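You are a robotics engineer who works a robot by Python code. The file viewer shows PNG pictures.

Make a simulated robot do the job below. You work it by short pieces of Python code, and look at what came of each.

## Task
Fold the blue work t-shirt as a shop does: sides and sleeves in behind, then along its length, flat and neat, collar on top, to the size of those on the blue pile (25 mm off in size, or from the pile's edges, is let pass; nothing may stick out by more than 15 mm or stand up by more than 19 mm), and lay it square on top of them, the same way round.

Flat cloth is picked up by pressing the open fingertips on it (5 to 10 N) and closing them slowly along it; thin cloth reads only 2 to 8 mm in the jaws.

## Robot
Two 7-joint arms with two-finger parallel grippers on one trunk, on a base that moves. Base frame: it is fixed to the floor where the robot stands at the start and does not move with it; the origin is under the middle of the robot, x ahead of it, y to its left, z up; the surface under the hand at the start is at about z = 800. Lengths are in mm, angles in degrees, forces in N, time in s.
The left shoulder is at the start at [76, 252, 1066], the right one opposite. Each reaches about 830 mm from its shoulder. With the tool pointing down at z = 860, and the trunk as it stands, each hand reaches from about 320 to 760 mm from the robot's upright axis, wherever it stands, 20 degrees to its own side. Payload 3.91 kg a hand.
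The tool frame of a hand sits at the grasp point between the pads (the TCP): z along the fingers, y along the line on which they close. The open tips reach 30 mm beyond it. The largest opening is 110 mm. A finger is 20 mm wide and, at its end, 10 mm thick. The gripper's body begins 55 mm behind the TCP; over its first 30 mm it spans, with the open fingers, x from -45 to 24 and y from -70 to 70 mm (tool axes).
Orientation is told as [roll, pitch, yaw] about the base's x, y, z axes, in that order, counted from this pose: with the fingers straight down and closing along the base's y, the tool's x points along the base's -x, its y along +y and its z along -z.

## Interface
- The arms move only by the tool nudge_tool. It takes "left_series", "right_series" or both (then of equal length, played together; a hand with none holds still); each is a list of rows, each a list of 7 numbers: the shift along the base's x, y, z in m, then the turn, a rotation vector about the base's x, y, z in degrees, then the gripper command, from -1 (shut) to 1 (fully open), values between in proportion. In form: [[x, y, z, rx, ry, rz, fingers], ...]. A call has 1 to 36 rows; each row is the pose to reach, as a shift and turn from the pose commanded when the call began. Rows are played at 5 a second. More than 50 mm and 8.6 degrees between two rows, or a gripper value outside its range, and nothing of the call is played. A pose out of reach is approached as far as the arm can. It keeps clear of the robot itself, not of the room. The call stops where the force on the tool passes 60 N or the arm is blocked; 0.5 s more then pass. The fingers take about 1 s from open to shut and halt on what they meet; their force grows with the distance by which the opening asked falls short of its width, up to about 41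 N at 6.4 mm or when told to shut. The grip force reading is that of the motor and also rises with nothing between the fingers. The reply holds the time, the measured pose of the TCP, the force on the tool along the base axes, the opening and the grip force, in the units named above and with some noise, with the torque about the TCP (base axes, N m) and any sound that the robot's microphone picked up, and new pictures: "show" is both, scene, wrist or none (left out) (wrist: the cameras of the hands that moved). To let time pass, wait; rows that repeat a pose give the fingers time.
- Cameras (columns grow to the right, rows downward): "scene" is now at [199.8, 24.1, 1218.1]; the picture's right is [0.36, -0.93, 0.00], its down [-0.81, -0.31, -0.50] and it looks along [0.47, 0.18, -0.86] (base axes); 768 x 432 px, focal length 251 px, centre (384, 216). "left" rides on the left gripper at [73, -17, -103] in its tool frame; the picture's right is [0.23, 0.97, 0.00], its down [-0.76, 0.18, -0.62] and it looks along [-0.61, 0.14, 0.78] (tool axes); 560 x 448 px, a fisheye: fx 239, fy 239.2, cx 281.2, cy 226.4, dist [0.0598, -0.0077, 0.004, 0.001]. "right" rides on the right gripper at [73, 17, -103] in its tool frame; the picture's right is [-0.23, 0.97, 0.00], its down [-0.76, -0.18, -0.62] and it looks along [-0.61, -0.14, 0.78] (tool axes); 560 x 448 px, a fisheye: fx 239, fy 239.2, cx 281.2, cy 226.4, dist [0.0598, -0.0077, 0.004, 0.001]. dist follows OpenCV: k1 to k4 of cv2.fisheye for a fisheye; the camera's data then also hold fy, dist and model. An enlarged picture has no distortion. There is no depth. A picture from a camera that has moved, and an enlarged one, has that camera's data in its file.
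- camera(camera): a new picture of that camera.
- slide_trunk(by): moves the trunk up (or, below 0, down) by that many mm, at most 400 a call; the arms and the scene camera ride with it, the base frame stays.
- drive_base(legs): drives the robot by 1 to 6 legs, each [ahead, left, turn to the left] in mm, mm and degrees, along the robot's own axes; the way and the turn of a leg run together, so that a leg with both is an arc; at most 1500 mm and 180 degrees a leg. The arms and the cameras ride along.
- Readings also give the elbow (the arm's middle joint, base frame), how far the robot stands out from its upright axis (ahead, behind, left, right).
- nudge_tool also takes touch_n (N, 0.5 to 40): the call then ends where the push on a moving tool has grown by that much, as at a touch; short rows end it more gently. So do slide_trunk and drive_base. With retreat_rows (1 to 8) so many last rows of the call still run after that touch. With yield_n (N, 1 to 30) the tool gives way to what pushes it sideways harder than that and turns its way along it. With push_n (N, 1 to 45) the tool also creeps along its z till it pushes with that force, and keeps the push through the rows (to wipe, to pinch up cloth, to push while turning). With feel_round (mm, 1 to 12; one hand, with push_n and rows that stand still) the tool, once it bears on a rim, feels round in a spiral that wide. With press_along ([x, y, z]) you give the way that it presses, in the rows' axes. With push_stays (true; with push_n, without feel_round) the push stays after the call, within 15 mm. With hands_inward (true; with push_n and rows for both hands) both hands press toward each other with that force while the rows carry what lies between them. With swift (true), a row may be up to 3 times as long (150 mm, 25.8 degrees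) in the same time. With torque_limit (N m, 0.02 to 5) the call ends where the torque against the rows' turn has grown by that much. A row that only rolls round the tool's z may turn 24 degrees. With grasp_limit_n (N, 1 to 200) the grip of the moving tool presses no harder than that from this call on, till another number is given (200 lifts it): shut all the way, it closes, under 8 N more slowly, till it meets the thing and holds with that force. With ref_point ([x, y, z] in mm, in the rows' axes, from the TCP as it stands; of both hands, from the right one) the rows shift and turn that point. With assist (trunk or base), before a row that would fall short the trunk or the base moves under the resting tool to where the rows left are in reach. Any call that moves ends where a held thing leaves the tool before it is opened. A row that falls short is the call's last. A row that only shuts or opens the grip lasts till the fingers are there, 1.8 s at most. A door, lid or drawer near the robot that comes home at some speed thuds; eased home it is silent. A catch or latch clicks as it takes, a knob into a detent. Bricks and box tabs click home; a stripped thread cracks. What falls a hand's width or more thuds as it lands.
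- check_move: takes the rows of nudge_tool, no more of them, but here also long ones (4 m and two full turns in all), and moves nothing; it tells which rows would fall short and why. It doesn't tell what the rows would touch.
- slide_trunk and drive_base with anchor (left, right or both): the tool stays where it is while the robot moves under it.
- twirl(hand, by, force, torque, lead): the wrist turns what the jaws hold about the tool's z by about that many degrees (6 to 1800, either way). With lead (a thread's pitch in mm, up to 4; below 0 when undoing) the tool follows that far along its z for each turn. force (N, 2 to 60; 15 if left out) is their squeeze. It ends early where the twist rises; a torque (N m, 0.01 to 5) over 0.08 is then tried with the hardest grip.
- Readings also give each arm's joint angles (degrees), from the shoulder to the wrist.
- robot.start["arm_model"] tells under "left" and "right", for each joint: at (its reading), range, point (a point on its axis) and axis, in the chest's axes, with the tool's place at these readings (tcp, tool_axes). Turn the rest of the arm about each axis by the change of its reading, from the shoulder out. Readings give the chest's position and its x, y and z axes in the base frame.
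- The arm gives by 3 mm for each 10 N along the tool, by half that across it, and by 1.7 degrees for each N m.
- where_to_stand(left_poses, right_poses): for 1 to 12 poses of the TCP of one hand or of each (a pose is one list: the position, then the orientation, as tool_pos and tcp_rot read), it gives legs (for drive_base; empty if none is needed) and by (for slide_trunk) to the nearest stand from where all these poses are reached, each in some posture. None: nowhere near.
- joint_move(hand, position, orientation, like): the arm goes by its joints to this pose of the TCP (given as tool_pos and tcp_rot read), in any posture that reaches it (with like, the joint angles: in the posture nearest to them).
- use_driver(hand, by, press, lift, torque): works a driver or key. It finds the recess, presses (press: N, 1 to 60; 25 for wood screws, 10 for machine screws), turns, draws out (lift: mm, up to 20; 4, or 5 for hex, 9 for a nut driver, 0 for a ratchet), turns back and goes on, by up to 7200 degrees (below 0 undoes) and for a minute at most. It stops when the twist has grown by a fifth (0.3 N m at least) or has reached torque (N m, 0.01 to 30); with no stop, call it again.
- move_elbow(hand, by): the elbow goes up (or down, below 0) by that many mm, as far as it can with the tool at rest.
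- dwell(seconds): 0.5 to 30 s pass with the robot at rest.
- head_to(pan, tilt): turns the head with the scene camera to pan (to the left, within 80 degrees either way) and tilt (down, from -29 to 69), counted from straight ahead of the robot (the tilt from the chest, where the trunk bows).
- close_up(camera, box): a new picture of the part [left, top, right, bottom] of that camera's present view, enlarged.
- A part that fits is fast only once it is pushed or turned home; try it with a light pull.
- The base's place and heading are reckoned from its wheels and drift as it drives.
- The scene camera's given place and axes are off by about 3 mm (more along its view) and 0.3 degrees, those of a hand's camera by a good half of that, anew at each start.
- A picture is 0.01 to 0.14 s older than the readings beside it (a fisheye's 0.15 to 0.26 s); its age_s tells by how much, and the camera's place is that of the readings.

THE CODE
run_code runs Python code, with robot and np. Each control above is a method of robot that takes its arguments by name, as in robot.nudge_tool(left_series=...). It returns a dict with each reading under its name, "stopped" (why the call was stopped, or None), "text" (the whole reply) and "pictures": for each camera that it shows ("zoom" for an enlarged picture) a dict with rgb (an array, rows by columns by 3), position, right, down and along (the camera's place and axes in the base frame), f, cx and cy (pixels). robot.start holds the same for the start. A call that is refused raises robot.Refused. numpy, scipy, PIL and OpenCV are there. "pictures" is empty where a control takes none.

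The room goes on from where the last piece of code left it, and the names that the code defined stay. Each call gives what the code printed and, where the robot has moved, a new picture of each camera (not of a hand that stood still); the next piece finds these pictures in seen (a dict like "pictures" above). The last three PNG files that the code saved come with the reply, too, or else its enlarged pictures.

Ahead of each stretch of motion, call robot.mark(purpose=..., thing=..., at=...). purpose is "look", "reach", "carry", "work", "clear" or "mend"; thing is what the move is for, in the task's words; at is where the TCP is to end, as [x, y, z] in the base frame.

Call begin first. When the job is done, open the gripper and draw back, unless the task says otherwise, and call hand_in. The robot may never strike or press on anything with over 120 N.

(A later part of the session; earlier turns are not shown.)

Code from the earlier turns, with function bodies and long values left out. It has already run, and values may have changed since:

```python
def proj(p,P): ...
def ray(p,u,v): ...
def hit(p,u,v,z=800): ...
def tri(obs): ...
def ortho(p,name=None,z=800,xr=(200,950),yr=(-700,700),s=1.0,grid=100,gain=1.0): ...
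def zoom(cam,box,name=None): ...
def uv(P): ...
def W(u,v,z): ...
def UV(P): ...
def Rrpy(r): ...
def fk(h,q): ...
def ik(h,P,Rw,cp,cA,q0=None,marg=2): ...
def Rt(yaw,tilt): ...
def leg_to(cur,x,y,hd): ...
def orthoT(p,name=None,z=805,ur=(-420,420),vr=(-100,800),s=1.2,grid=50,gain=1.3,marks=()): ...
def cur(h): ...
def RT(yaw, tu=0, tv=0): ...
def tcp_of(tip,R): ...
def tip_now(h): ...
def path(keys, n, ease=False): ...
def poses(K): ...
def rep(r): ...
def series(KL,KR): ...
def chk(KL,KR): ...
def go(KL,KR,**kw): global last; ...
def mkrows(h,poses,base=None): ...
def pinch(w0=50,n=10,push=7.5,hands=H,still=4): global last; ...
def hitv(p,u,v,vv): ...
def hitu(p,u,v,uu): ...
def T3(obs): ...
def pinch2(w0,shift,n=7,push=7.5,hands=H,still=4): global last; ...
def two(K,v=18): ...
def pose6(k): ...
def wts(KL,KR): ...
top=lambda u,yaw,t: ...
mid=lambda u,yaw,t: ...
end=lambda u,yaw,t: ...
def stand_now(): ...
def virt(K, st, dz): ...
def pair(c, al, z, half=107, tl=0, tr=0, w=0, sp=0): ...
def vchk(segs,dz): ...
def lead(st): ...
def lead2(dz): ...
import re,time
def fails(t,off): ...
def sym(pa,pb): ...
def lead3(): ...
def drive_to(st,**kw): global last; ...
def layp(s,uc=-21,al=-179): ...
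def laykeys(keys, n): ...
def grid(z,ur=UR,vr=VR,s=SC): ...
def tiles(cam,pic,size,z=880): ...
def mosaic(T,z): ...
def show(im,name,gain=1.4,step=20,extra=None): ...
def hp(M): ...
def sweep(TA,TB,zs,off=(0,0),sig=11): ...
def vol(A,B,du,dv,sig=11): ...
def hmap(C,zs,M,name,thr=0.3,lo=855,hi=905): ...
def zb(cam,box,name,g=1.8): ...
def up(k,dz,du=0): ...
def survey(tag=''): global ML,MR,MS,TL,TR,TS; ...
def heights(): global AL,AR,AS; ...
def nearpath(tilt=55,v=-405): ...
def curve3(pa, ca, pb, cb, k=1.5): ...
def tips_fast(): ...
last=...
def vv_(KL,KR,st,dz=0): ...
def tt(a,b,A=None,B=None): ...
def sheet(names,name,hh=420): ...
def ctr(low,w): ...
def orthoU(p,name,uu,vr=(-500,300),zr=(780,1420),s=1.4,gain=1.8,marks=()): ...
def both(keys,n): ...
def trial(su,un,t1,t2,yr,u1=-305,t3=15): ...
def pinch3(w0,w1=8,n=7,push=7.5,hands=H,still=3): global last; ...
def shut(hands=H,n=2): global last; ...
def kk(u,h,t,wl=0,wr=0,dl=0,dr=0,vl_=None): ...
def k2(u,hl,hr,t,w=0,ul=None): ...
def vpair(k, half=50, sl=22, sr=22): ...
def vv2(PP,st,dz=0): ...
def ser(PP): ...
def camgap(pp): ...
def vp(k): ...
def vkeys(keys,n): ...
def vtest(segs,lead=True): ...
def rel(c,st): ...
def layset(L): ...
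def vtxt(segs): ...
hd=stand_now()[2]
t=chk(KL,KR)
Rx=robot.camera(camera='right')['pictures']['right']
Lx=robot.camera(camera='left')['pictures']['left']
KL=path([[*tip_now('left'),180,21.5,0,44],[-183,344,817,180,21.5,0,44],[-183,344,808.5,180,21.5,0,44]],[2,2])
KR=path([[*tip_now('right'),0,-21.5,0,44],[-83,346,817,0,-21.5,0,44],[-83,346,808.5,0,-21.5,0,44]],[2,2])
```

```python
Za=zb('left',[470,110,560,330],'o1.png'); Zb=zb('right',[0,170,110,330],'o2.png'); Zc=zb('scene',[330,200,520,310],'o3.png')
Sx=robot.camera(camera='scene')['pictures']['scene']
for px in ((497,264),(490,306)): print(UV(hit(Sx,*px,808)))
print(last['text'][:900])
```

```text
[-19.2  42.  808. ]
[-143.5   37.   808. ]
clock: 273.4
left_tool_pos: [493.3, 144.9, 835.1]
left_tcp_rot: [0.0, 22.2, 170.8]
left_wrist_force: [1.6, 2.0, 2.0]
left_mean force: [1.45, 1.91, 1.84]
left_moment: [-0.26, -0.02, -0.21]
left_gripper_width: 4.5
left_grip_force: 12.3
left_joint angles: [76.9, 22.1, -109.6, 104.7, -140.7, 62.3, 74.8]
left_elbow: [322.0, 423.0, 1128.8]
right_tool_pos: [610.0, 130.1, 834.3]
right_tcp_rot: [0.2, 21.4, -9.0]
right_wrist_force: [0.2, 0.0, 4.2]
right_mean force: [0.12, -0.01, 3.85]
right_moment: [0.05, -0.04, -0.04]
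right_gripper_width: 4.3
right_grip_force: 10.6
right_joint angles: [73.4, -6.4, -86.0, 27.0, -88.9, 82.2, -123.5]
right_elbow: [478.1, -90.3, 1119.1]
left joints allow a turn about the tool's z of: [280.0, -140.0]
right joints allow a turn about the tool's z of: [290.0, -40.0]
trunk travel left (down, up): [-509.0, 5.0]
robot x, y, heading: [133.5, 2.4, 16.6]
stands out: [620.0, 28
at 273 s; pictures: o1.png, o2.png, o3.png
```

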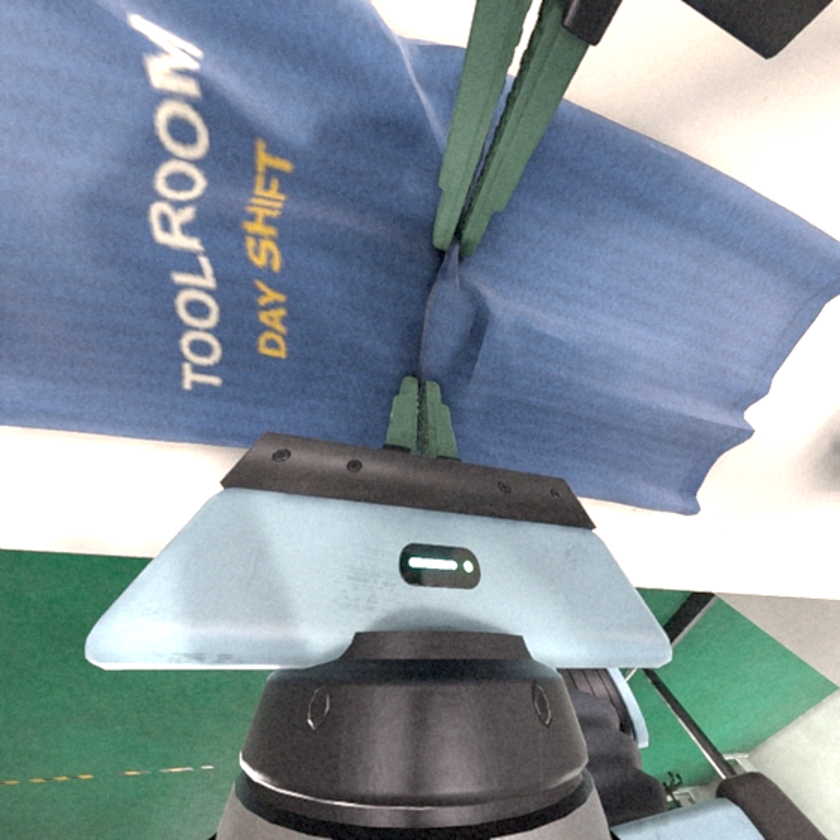

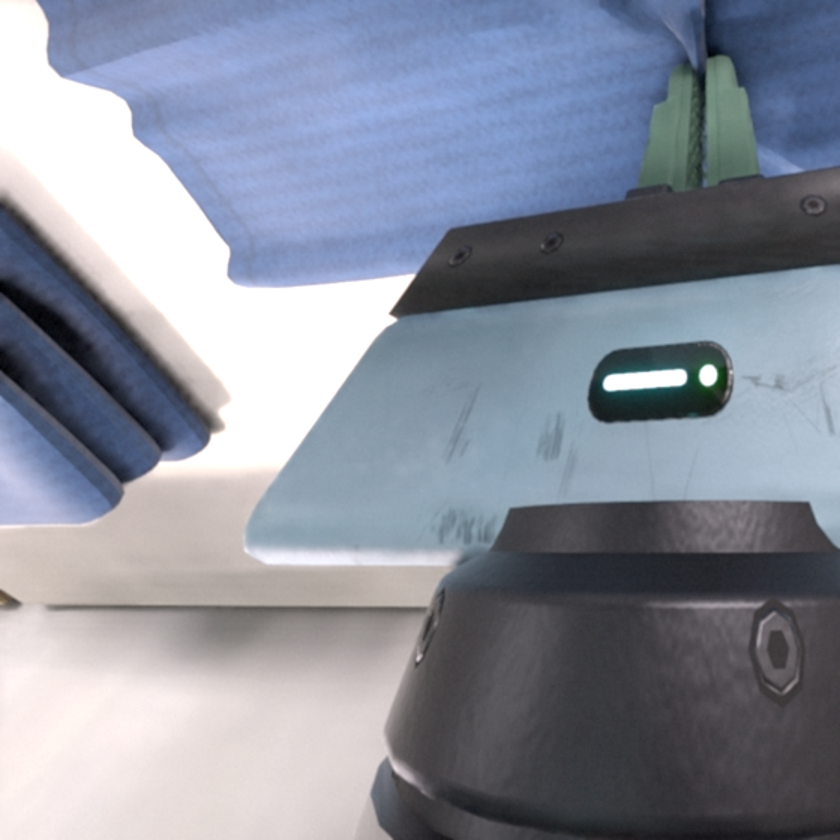

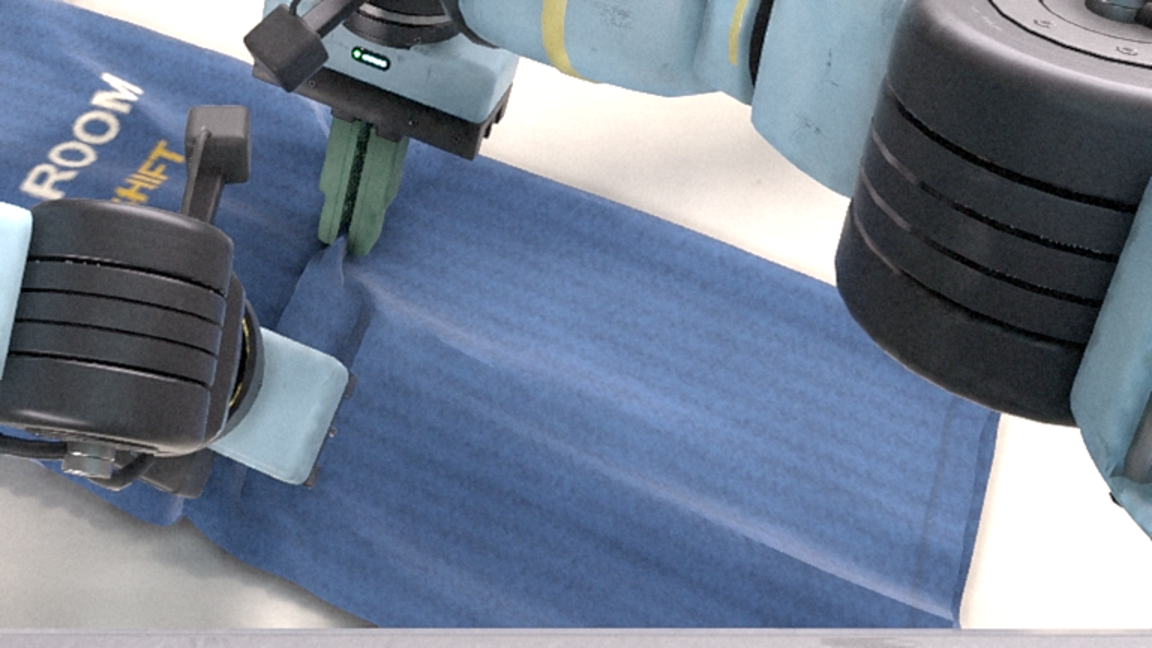

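```python
robot.mark(purpose='work',thing='blue work t-shirt (fold along its length)',at=[float(x) for x in W(-131,345,1220)])
rows=[[0,0,0,0,0,0,-1]]+[[0,0,z/1000,0,0,0,-1] for z in (4,14,32,56,80)]
r=robot.nudge_tool(left_series=rows,right_series=rows,grasp_limit_n=40,show='both'); last=r; rep(r)
Zc=zb('scene',[270,170,510,310],'o3.png')
```

```text
stopped None t 275.6
left tip [-180.1  342.9  885.6] rot [0.0, 22.1, 170.8] F(uvz) [ 0.3  2.2 -1. ] w 4.0 g 9.5 q [84.5, 24.4, -105.4, 113.7, -132.5, 69.2, 74.5]
right tip [-84.9 347.2 885.9] rot [0.1, 21.4, -9.0] F(uvz) [-0.5 -0.6  0. ] w 4.2 g 10.6 q [79.4, 2.7, -84.3, 47.8, -87.1, 88.0, -111.0]
at 276 s; pictures: scene, right, left, o3.png
```

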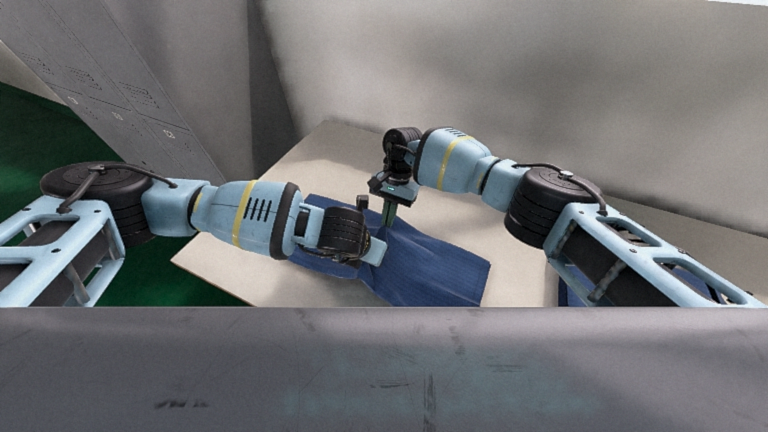

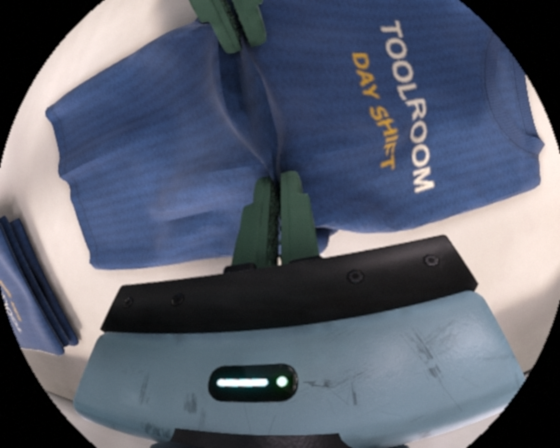

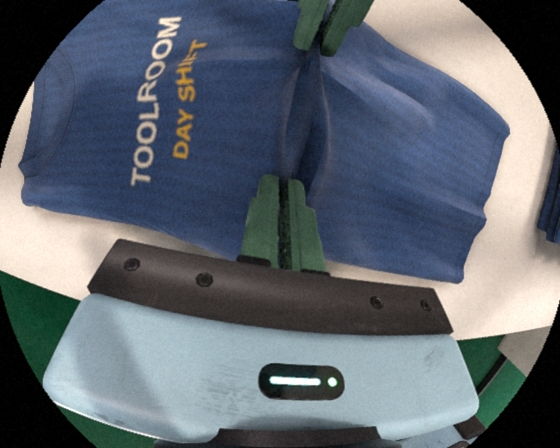

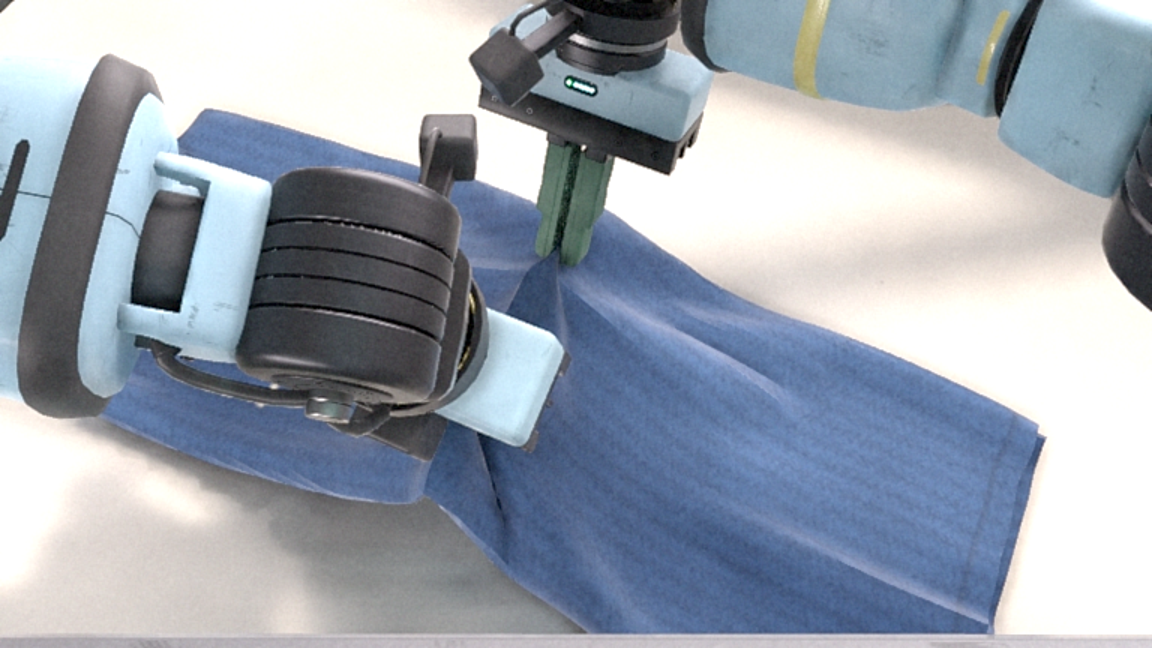

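```python
Za=zb('right',[290,190,390,290],'o1.png'); Zb=zb('scene',[320,245,420,305],'o2.png',g=2.2); Zc=zb('left',[130,180,290,300],'o3.png')
```

```text
at 276 s; pictures: o1.png, o2.png, o3.png
```

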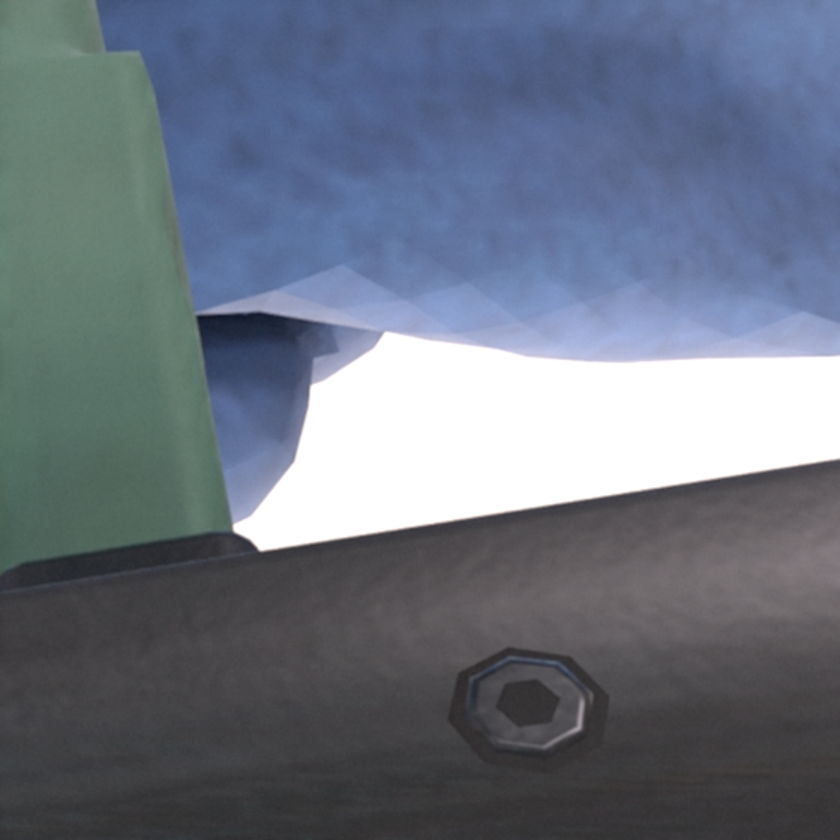

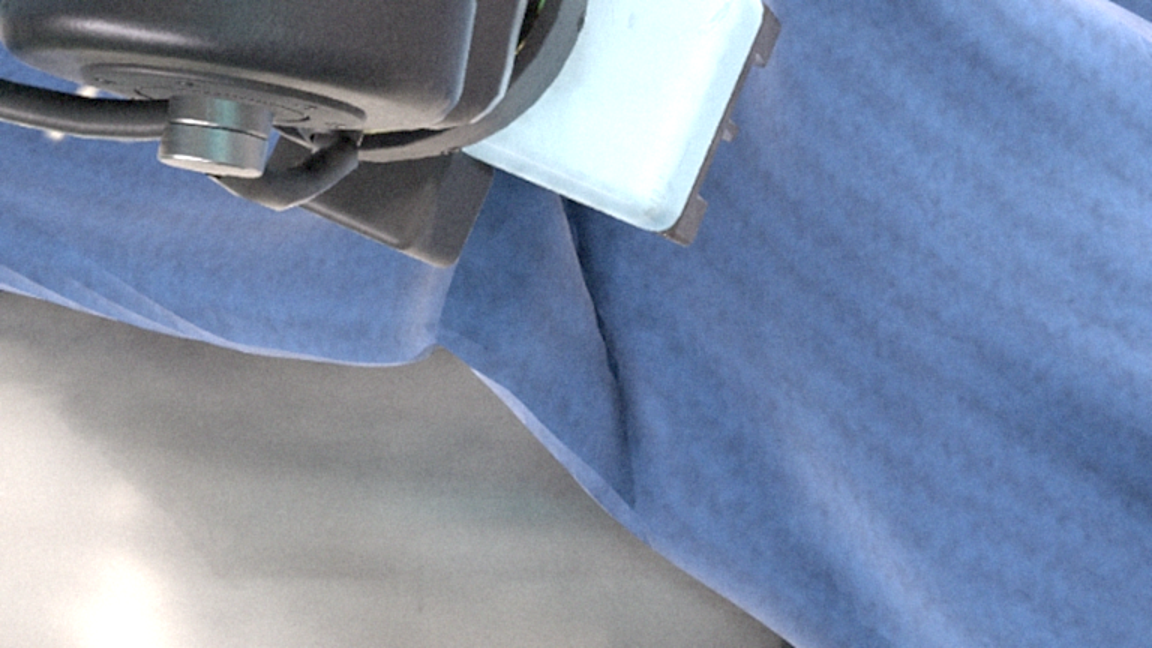

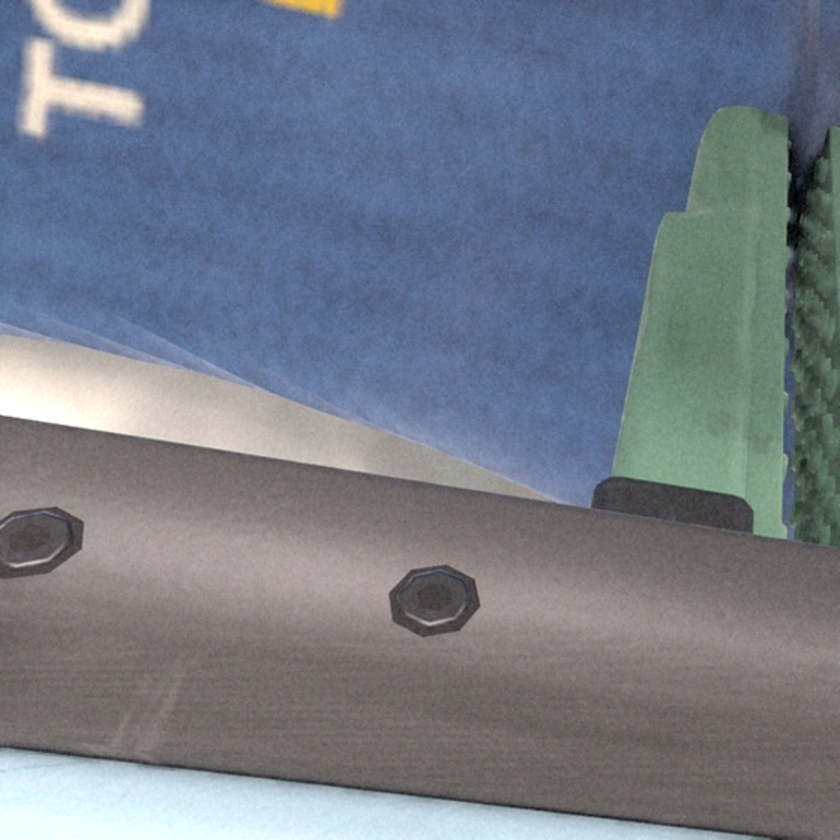

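```python
l=tip_now('left'); rr=tip_now('right')
KL=path([[*l,180,22,0,0],[l[0]-2.5,l[1],960,180,22,0,0],[l[0]+12,l[1],1130,180,22,0,0],[l[0]+20,l[1],1175,180,22,0,0]],[3,6,3])
KR=path([[*rr,0,-21.4,0,0],[rr[0]+2.5,rr[1],960,0,-21.4,0,0],[rr[0]+17,rr[1],1130,0,-21.4,0,0],[rr[0]+25,rr[1],1175,0,-21.4,0,0]],[3,6,3])
t=chk(KL,KR)
if 'every row' in t:
    r=go(KL,KR,show='both')
    Zc=zb('scene',[270,100,510,310],'o3.png',g=2.1); Za=zb('left',[170,0,400,230],'o1.png'); Zb=zb('right',[170,0,400,230],'o2.png')
```

```text
every row is in reach
stopped None t 278.7
left tip [-160.6  343.  1173.8] rot [0.1, 21.7, 170.7] F(uvz) [ 0.9  2.3 -1.3] w 4.0 g 9.3 q [111.7, 24.2, -82.6, 112.8, -93.2, 87.3, 63.9]
right tip [ -60.   347.4 1173.9] rot [0.0, 21.4, -9.1] F(uvz) [-1.2 -0.3 -0.2] w 4.2 g 10.4 q [107.4, 1.5, -81.9, 42.8, -68.9, 109.6, -106.6]
at 280 s; pictures: scene, right, left, o3.png, o1.png, o2.png
```

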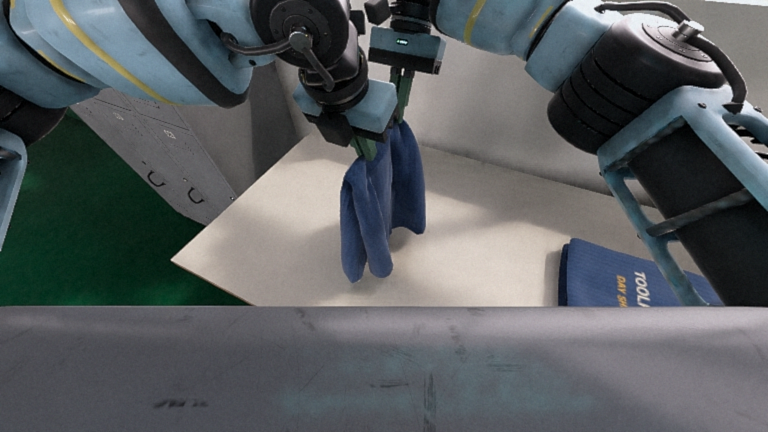

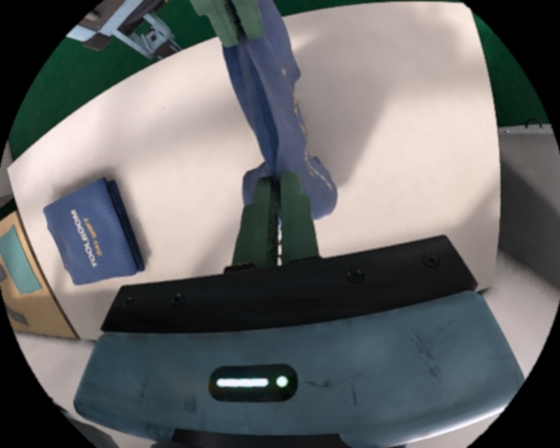

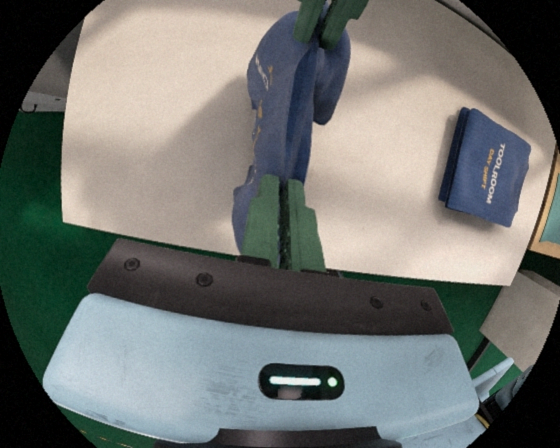

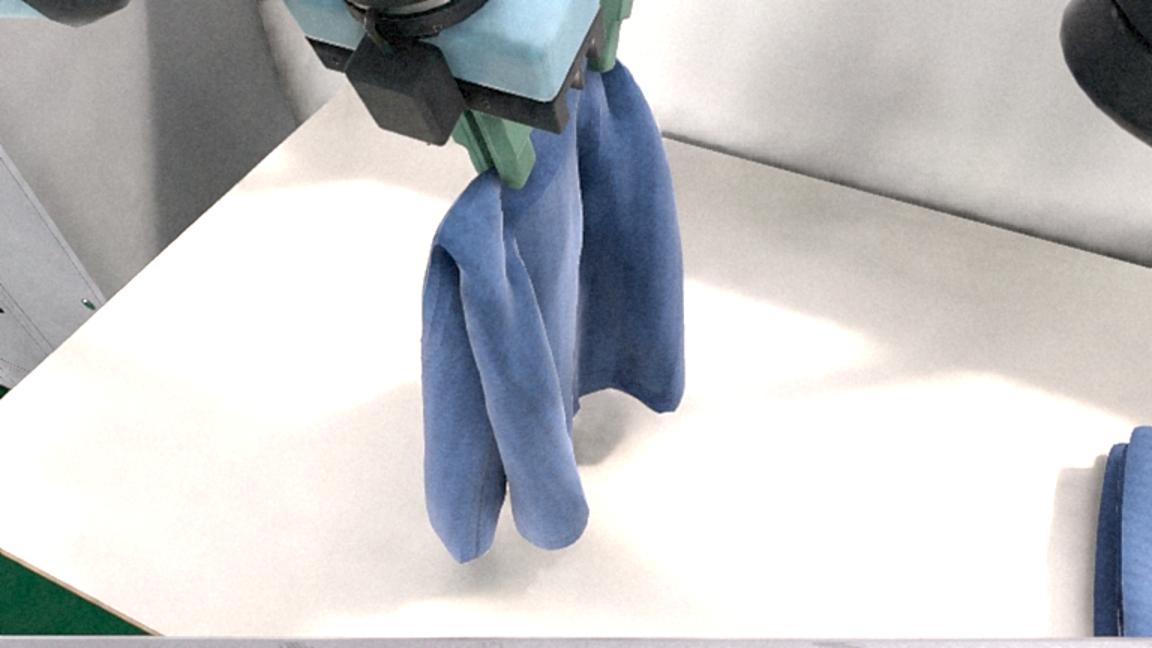

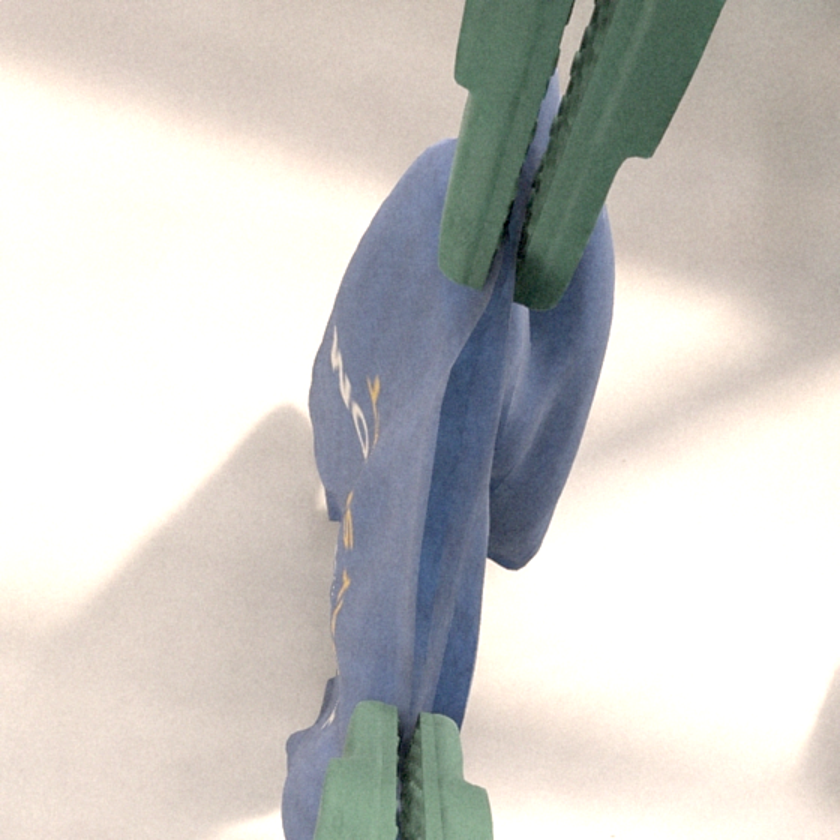

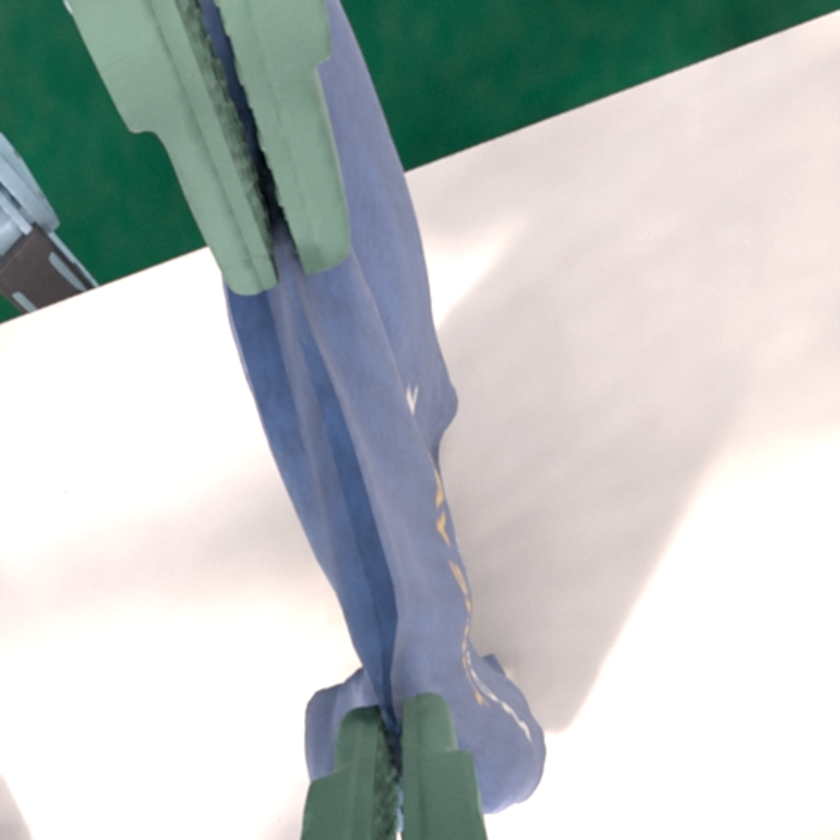

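```python
for nm,p,pts in (('scene',Zc,((555,548),(587,520),(515,520),(665,411),(682,395),(610,390),(575,412),(465,560),(428,520),(495,540))),('left',Za,((515,568),(330,518),(290,740),(460,720))),('right',Zb,((490,655),(455,410),(310,700),(545,745)))):
    print(nm,[(q,np.round(UV(hit(p,q[0]/1.5,q[1]/1.5,850))[:2]).tolist()) for q in pts])
print('top corner near',UV(hitv(Zc,437/1.5,245/1.5,352)))
Zd=zb('scene',[330,200,440,290],'o1.png',g=2.3); Ze=zb('scene',[330,110,440,200],'o2.png',g=2.3)
```

```text
scene [((555, 548), [-207.0, 299.0]), ((587, 520), [-174.0, 286.0]), ((515, 520), [-199.0, 339.0]), ((665, 411), [-45.0, 266.0]), ((682, 395), [-22.0, 258.0]), ((610, 390), [-45.0, 320.0]), ((575, 412), [-81.0, 339.0]), ((465, 560), [-247.0, 359.0]), ((428, 520), [-230.0, 403.0]), ((495, 540), [-222.0, 345.0])]
left [((515, 568), [-61.0, 249.0]), ((330, 518), [-58.0, 390.0]), ((290, 740), [-222.0, 394.0]), ((460, 720), [-180.0, 263.0])]
right [((490, 655), [-64.0, 389.0]), ((455, 410), [-228.0, 393.0]), ((310, 700), [-60.0, 243.0]), ((545, 745), [13.0, 420.0])]
top corner near [-932.6  434.3 1174.9]
at 281 s; pictures: o1.png, o2.png
```

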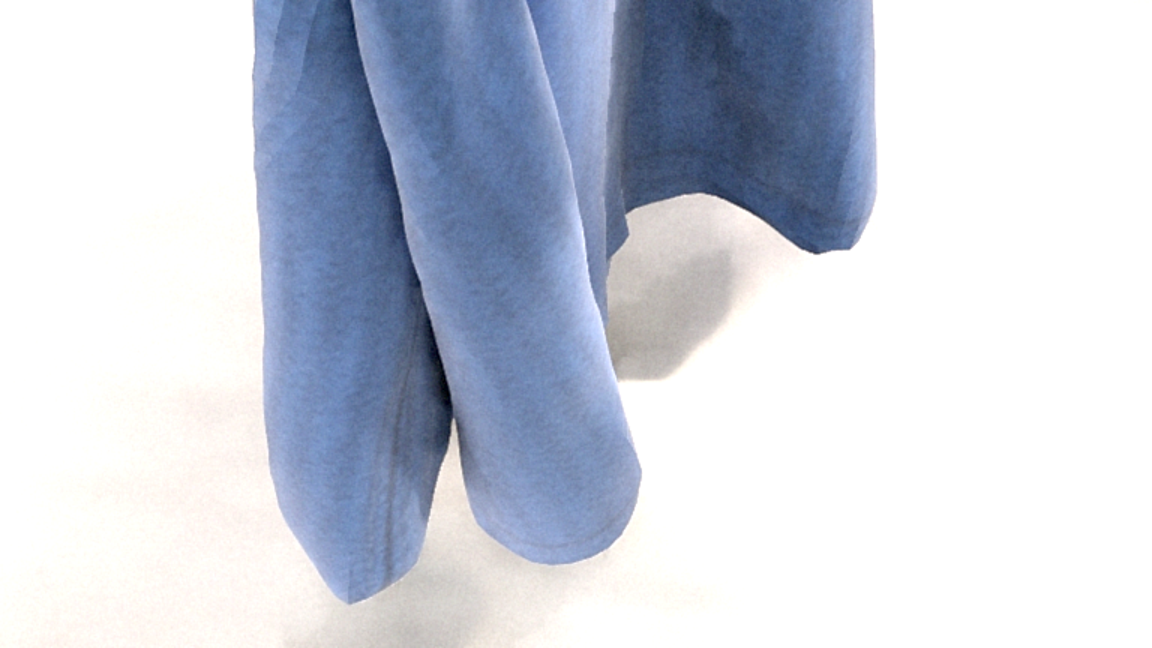

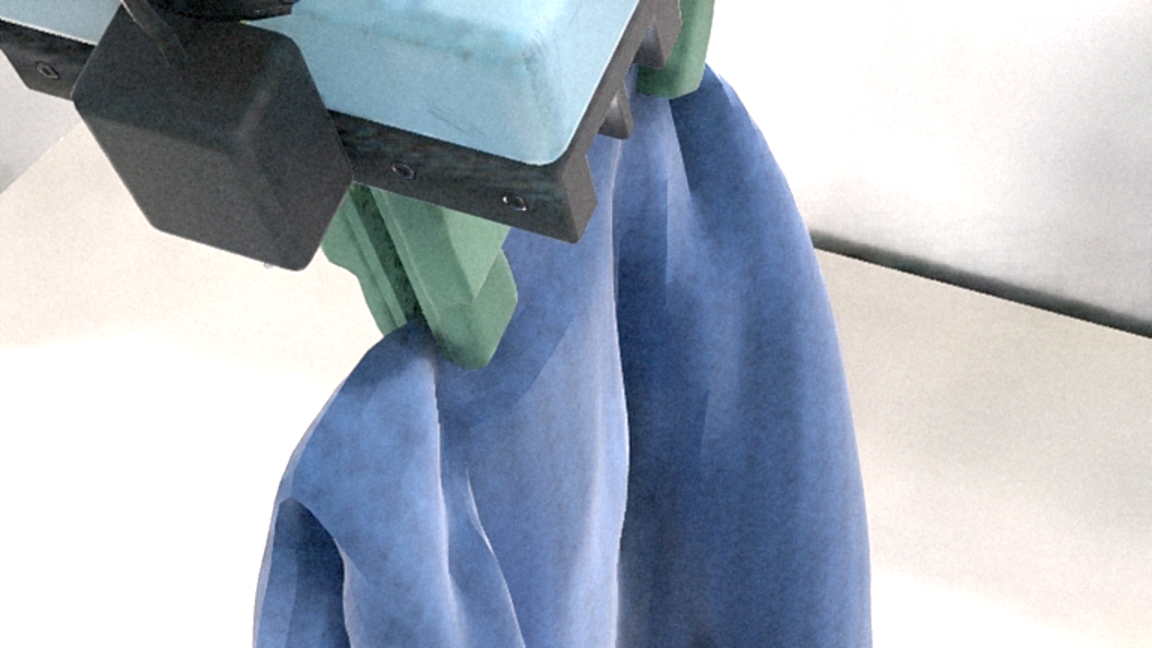

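```python
SL,SR,HF=21.5,21.5,51
sn=stand_now(); c0=(tip_now('left')+tip_now('right'))/2; print(sn,c0,rel(c0[:2],sn))
stB=[-505,235,-22]
def toA(c):
    # the point that comes to c when the base goes from the present stand to stB
    q=rel(c,stB); a=np.radians(sn[2]); return sn[:2]+np.array([q[0]*np.cos(a)-q[1]*np.sin(a),q[0]*np.sin(a)+q[1]*np.cos(a)])
cE=toA([-40,0]); alE=-180+sn[2]-stB[2]; print(cE,alE)
rot=vkeys([[*c0,1,0,0,0],[*(c0[:2]*.5+cE*.5),1185,alE/2,0,0,0],[*cE,1170,alE,14,8,0]],[9,9])
print([round(camgap(p)) for p in rot])
print(robot.check_move(**ser(rot))['text'])
def lay_(L,u=-40): return [vp([u,v,z,-180,a,b,0]) for v,z,a,b in L]
def vt2(segs):
    PP=rot[5::6]
    for st,pp in segs: PP=PP+vv2(pp,st)
    t=robot.check_move(**ser(PP))['text']
    return [(m[0],m[1],m[2][:28],m[3]) for m in re.findall(r'(left|right) hand would fall short: row ([\d, ]+) \(row \d+: ([^;]*); short by ([\d.]+)',t)] or t
for vC in (440,470,500):
    print(vC,vt2([(stB,lay_(((0,1135,16,10),(70,1105,20,12),(140,1070,24,14),(210,1030,26,16)))),([-502,vC,-18],lay_(((210,1030,26,16),(290,975,28,22),(370,905,32,28),(440,826,35,32))))]))
```

```text
[-524.3  145.9   25.7] [-110.3  345.2 1173.8] [459.5  -0.1]
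[-37.7 331.9] -132.27226542705029
[13, 13, 13, 13, 13, 13, 13, 13, 13, 13, 14, 14, 15, 15, 15, 16, 16, 17]
left hand would fall short: row 18 (row 18: the arm is stretched; short by 11.0 mm and 7.0 degrees; the last pose is in reach with the trunk moved by -100.0 mm; with assist the robot looks for a place from which the rows are in reach)
440 [('left', '3, 4', 'the arm is stretched', '10.0'), ('right', '11', 'the arm would meet the robot', '70.0')]
470 [('left', '3, 4, 8', 'the arm is stretched', '10.0'), ('right', '11', 'the arm would meet the robot', '34.0')]
500 [('left', '3, 4, 8, 9', 'the arm is stretched', '10.0')]
at 281 s; pictures: scene
```

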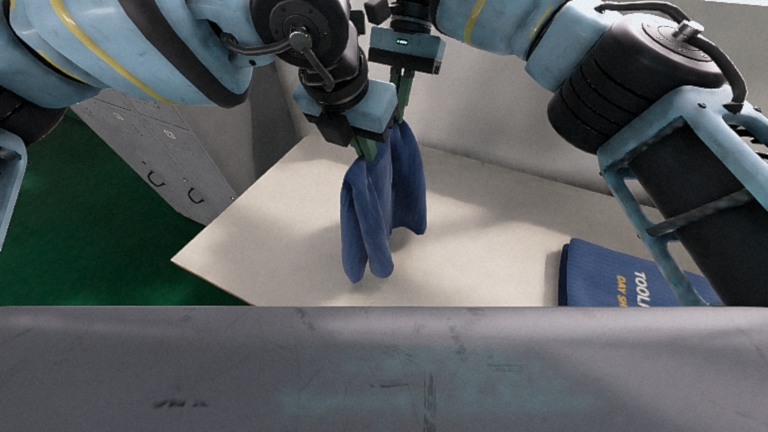

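```python
stB=[-505,215,-22]; UL=-60
cE=toA([UL,5]); print(cE)
rot=vkeys([[*c0,1,0,0,0],[*(c0[:2]*.5+cE*.5),1185,alE/2,0,0,0],[*cE,1165,alE,14,8,0]],[9,9])
print(robot.check_move(**ser(rot))['text'])
for vC in (420,440):
    print(vC,vt2([(stB,lay_(((5,1135,16,10),(70,1105,20,12),(140,1070,24,14),(195,1035,26,16)),UL)),([-502,vC,-18],lay_(((195,1035,28,16),(260,975,30,22),(320,905,32,28),(375,835,35,32)),UL))]))
```

```text
[-69.6 333.9]
every row is in reach
420 [('right', '11', 'the arm would meet the robot', '7.0')]
440 every row is in reach
at 281 s; pictures: scene
```

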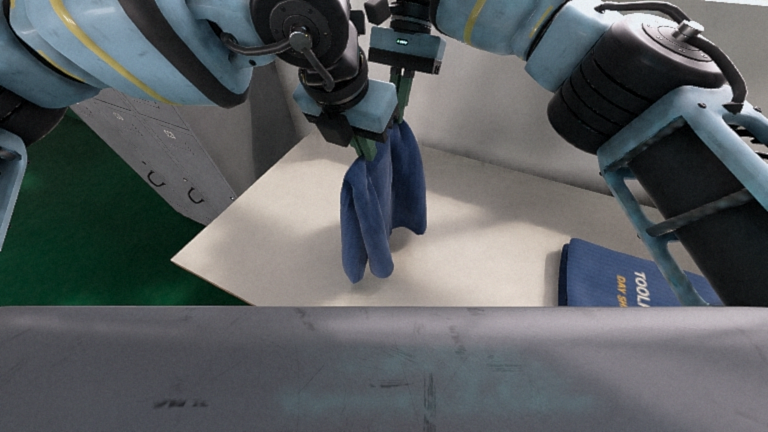

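```python
def gop(PP,**kw):
    global last
    r=robot.nudge_tool(**ser(PP),**kw); last=r; rep(r); return r
robot.mark(purpose='carry',thing='blue work t-shirt',at=[float(x) for x in W(UL,5,1193)])
r=gop(rot,show='none')
if r['stopped'] is None and min(r['left_gripper_width'],r['right_gripper_width'])>2.5:
    r=drive_to(stB)
Zc=zb('scene',[280,60,520,300],'o3.png',g=2.1); Za=zb('left',[170,0,400,230],'o1.png'); Zb=zb('right',[170,0,400,230],'o2.png')
```

```text
stopped None t 285.5
left tip [ -34.8  371.3 1166.2] rot [-15.1, 21.2, 33.1] F(uvz) [-1.4 -0.5 -0.7] w 3.6 g 8.4 q [103.0, 0.1, -71.2, 37.5, -75.7, 103.5, -117.3]
right tip [-103.6  295.7 1165.7] rot [8.7, 21.4, -138.5] F(uvz) [ 0.   0.4 -0.8] w 4.0 g 9.6 q [120.9, 22.7, -95.1, 109.1, -92.2, 84.3, 63.3]
leg [ 22.1  70.5 -47.7]
stopped None t 288.2
left tip [  -8.6    3.8 1165.7] rot [-15.0, 20.9, -14.6] F(uvz) [-1.3  0.9 -0.9] w 3.6 g 8.0 q [102.9, 0.5, -71.3, 38.5, -75.9, 103.1, -116.7]
right tip [-109.8    4.9 1165. ] rot [8.7, 21.3, 173.8] F(uvz) [ 0.3  0.2 -0.7] w 3.9 g 9.8 q [120.8, 22.6, -95.1, 109.0, -92.2, 84.2, 63.1]
stand [-506.8  212.6  -22.1]
at 290 s; pictures: scene, right, left, o3.png, o1.png, o2.png
```

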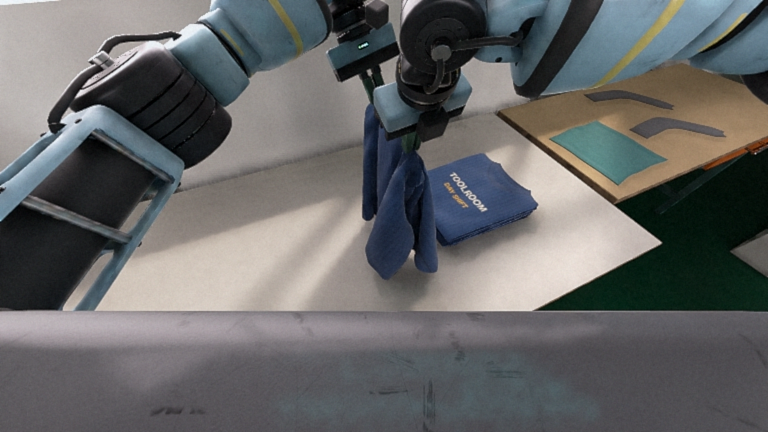

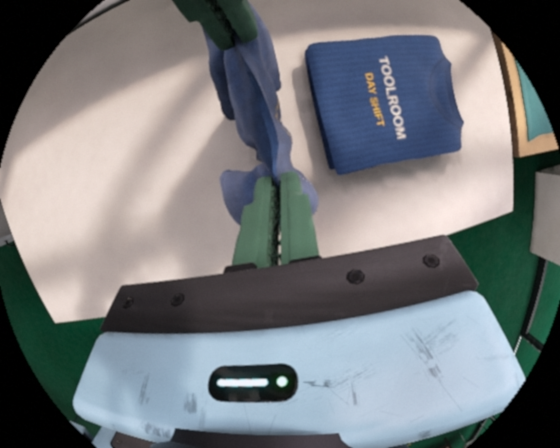

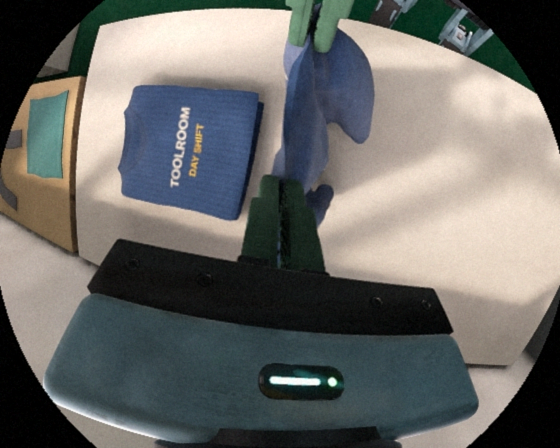

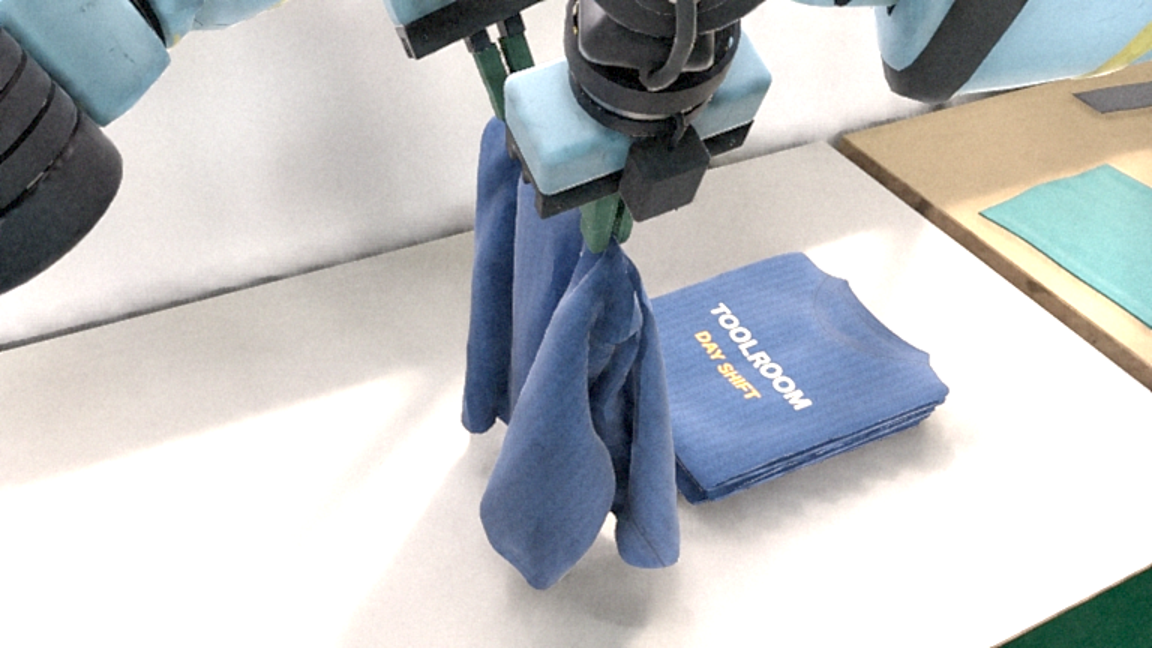

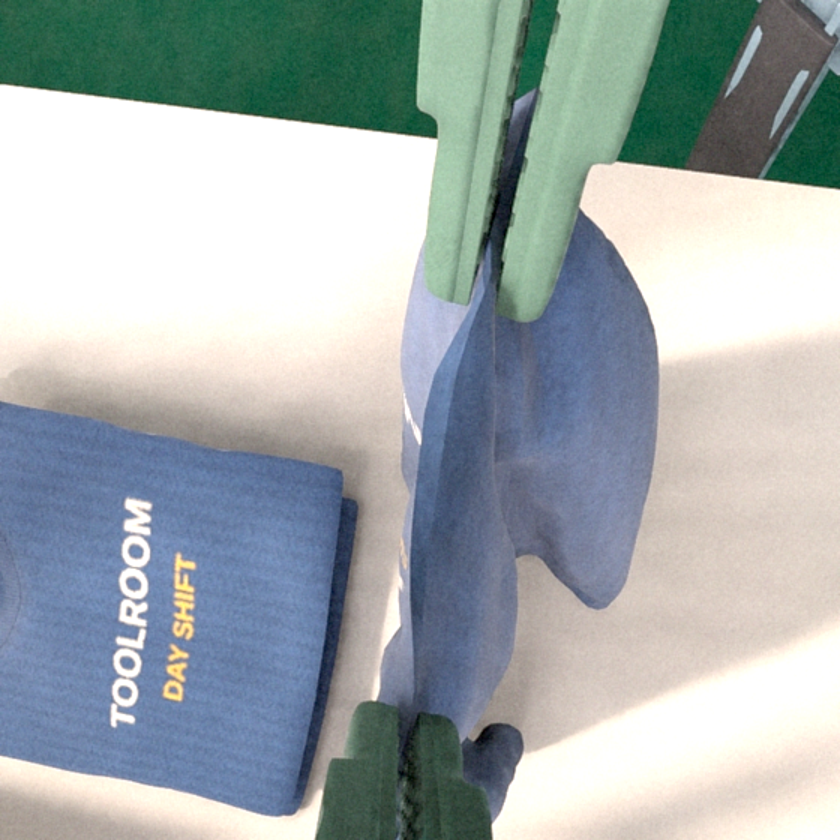

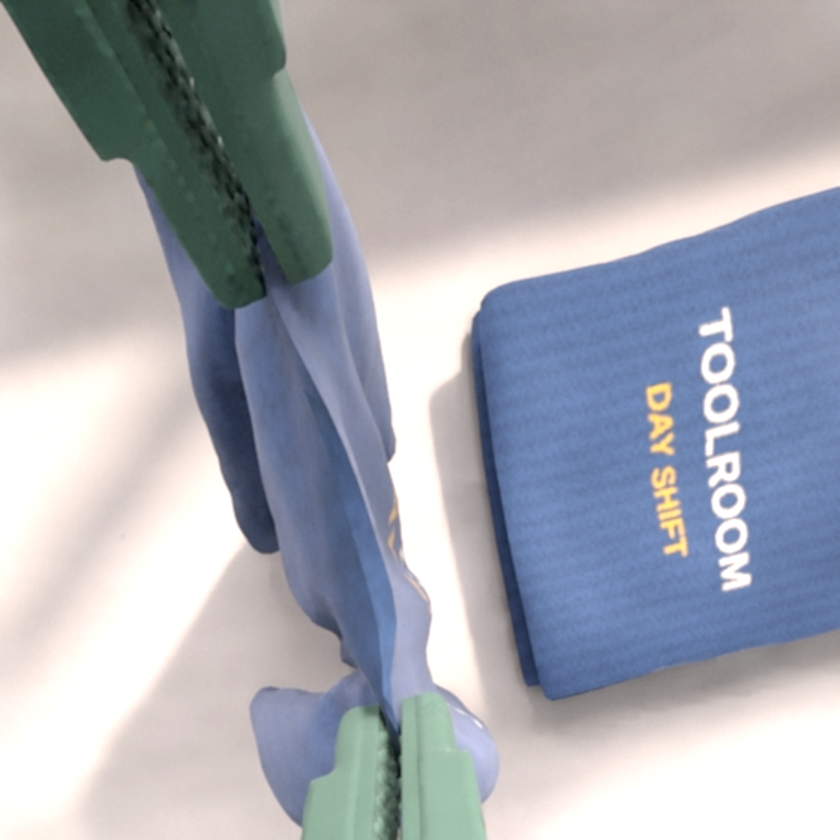

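```python
Zd=zb('scene',[355,145,455,215],'o1.png',g=2.5); Ze=zb('scene',[350,205,460,290],'o2.png',g=2.5); Zf=zb('right',[200,140,340,260],'o3.png')
for nm,p,pts in (('scene',Zc,((540,588),(482,510),(612,490),(650,568),(678,560),(478,432))),('left',Za,((600,607),(525,555),(510,728))),('right',Zb,((262,690),(350,665),(262,550),(395,450)))):
    print(nm,[(q,np.round(UV(hit(p,q[0]/1.5,q[1]/1.5,840))[:2]).tolist()) for q in pts])
```

```text
scene [((540, 588), [-177.0, 73.0]), ((482, 510), [-77.0, 95.0]), ((612, 490), [-106.0, -37.0]), ((650, 568), [-198.0, -31.0]), ((678, 560), [-201.0, -60.0]), ((478, 432), [17.0, 66.0])]
left [((600, 607), [-92.0, 83.0]), ((525, 555), [-116.0, 20.0]), ((510, 728), [7.0, 42.0])]
right [((262, 690), [-93.0, 95.0]), ((350, 665), [-89.0, 24.0]), ((262, 550), [3.0, 67.0]), ((395, 450), [46.0, -42.0])]
at 292 s; pictures: o1.png, o2.png, o3.png
```

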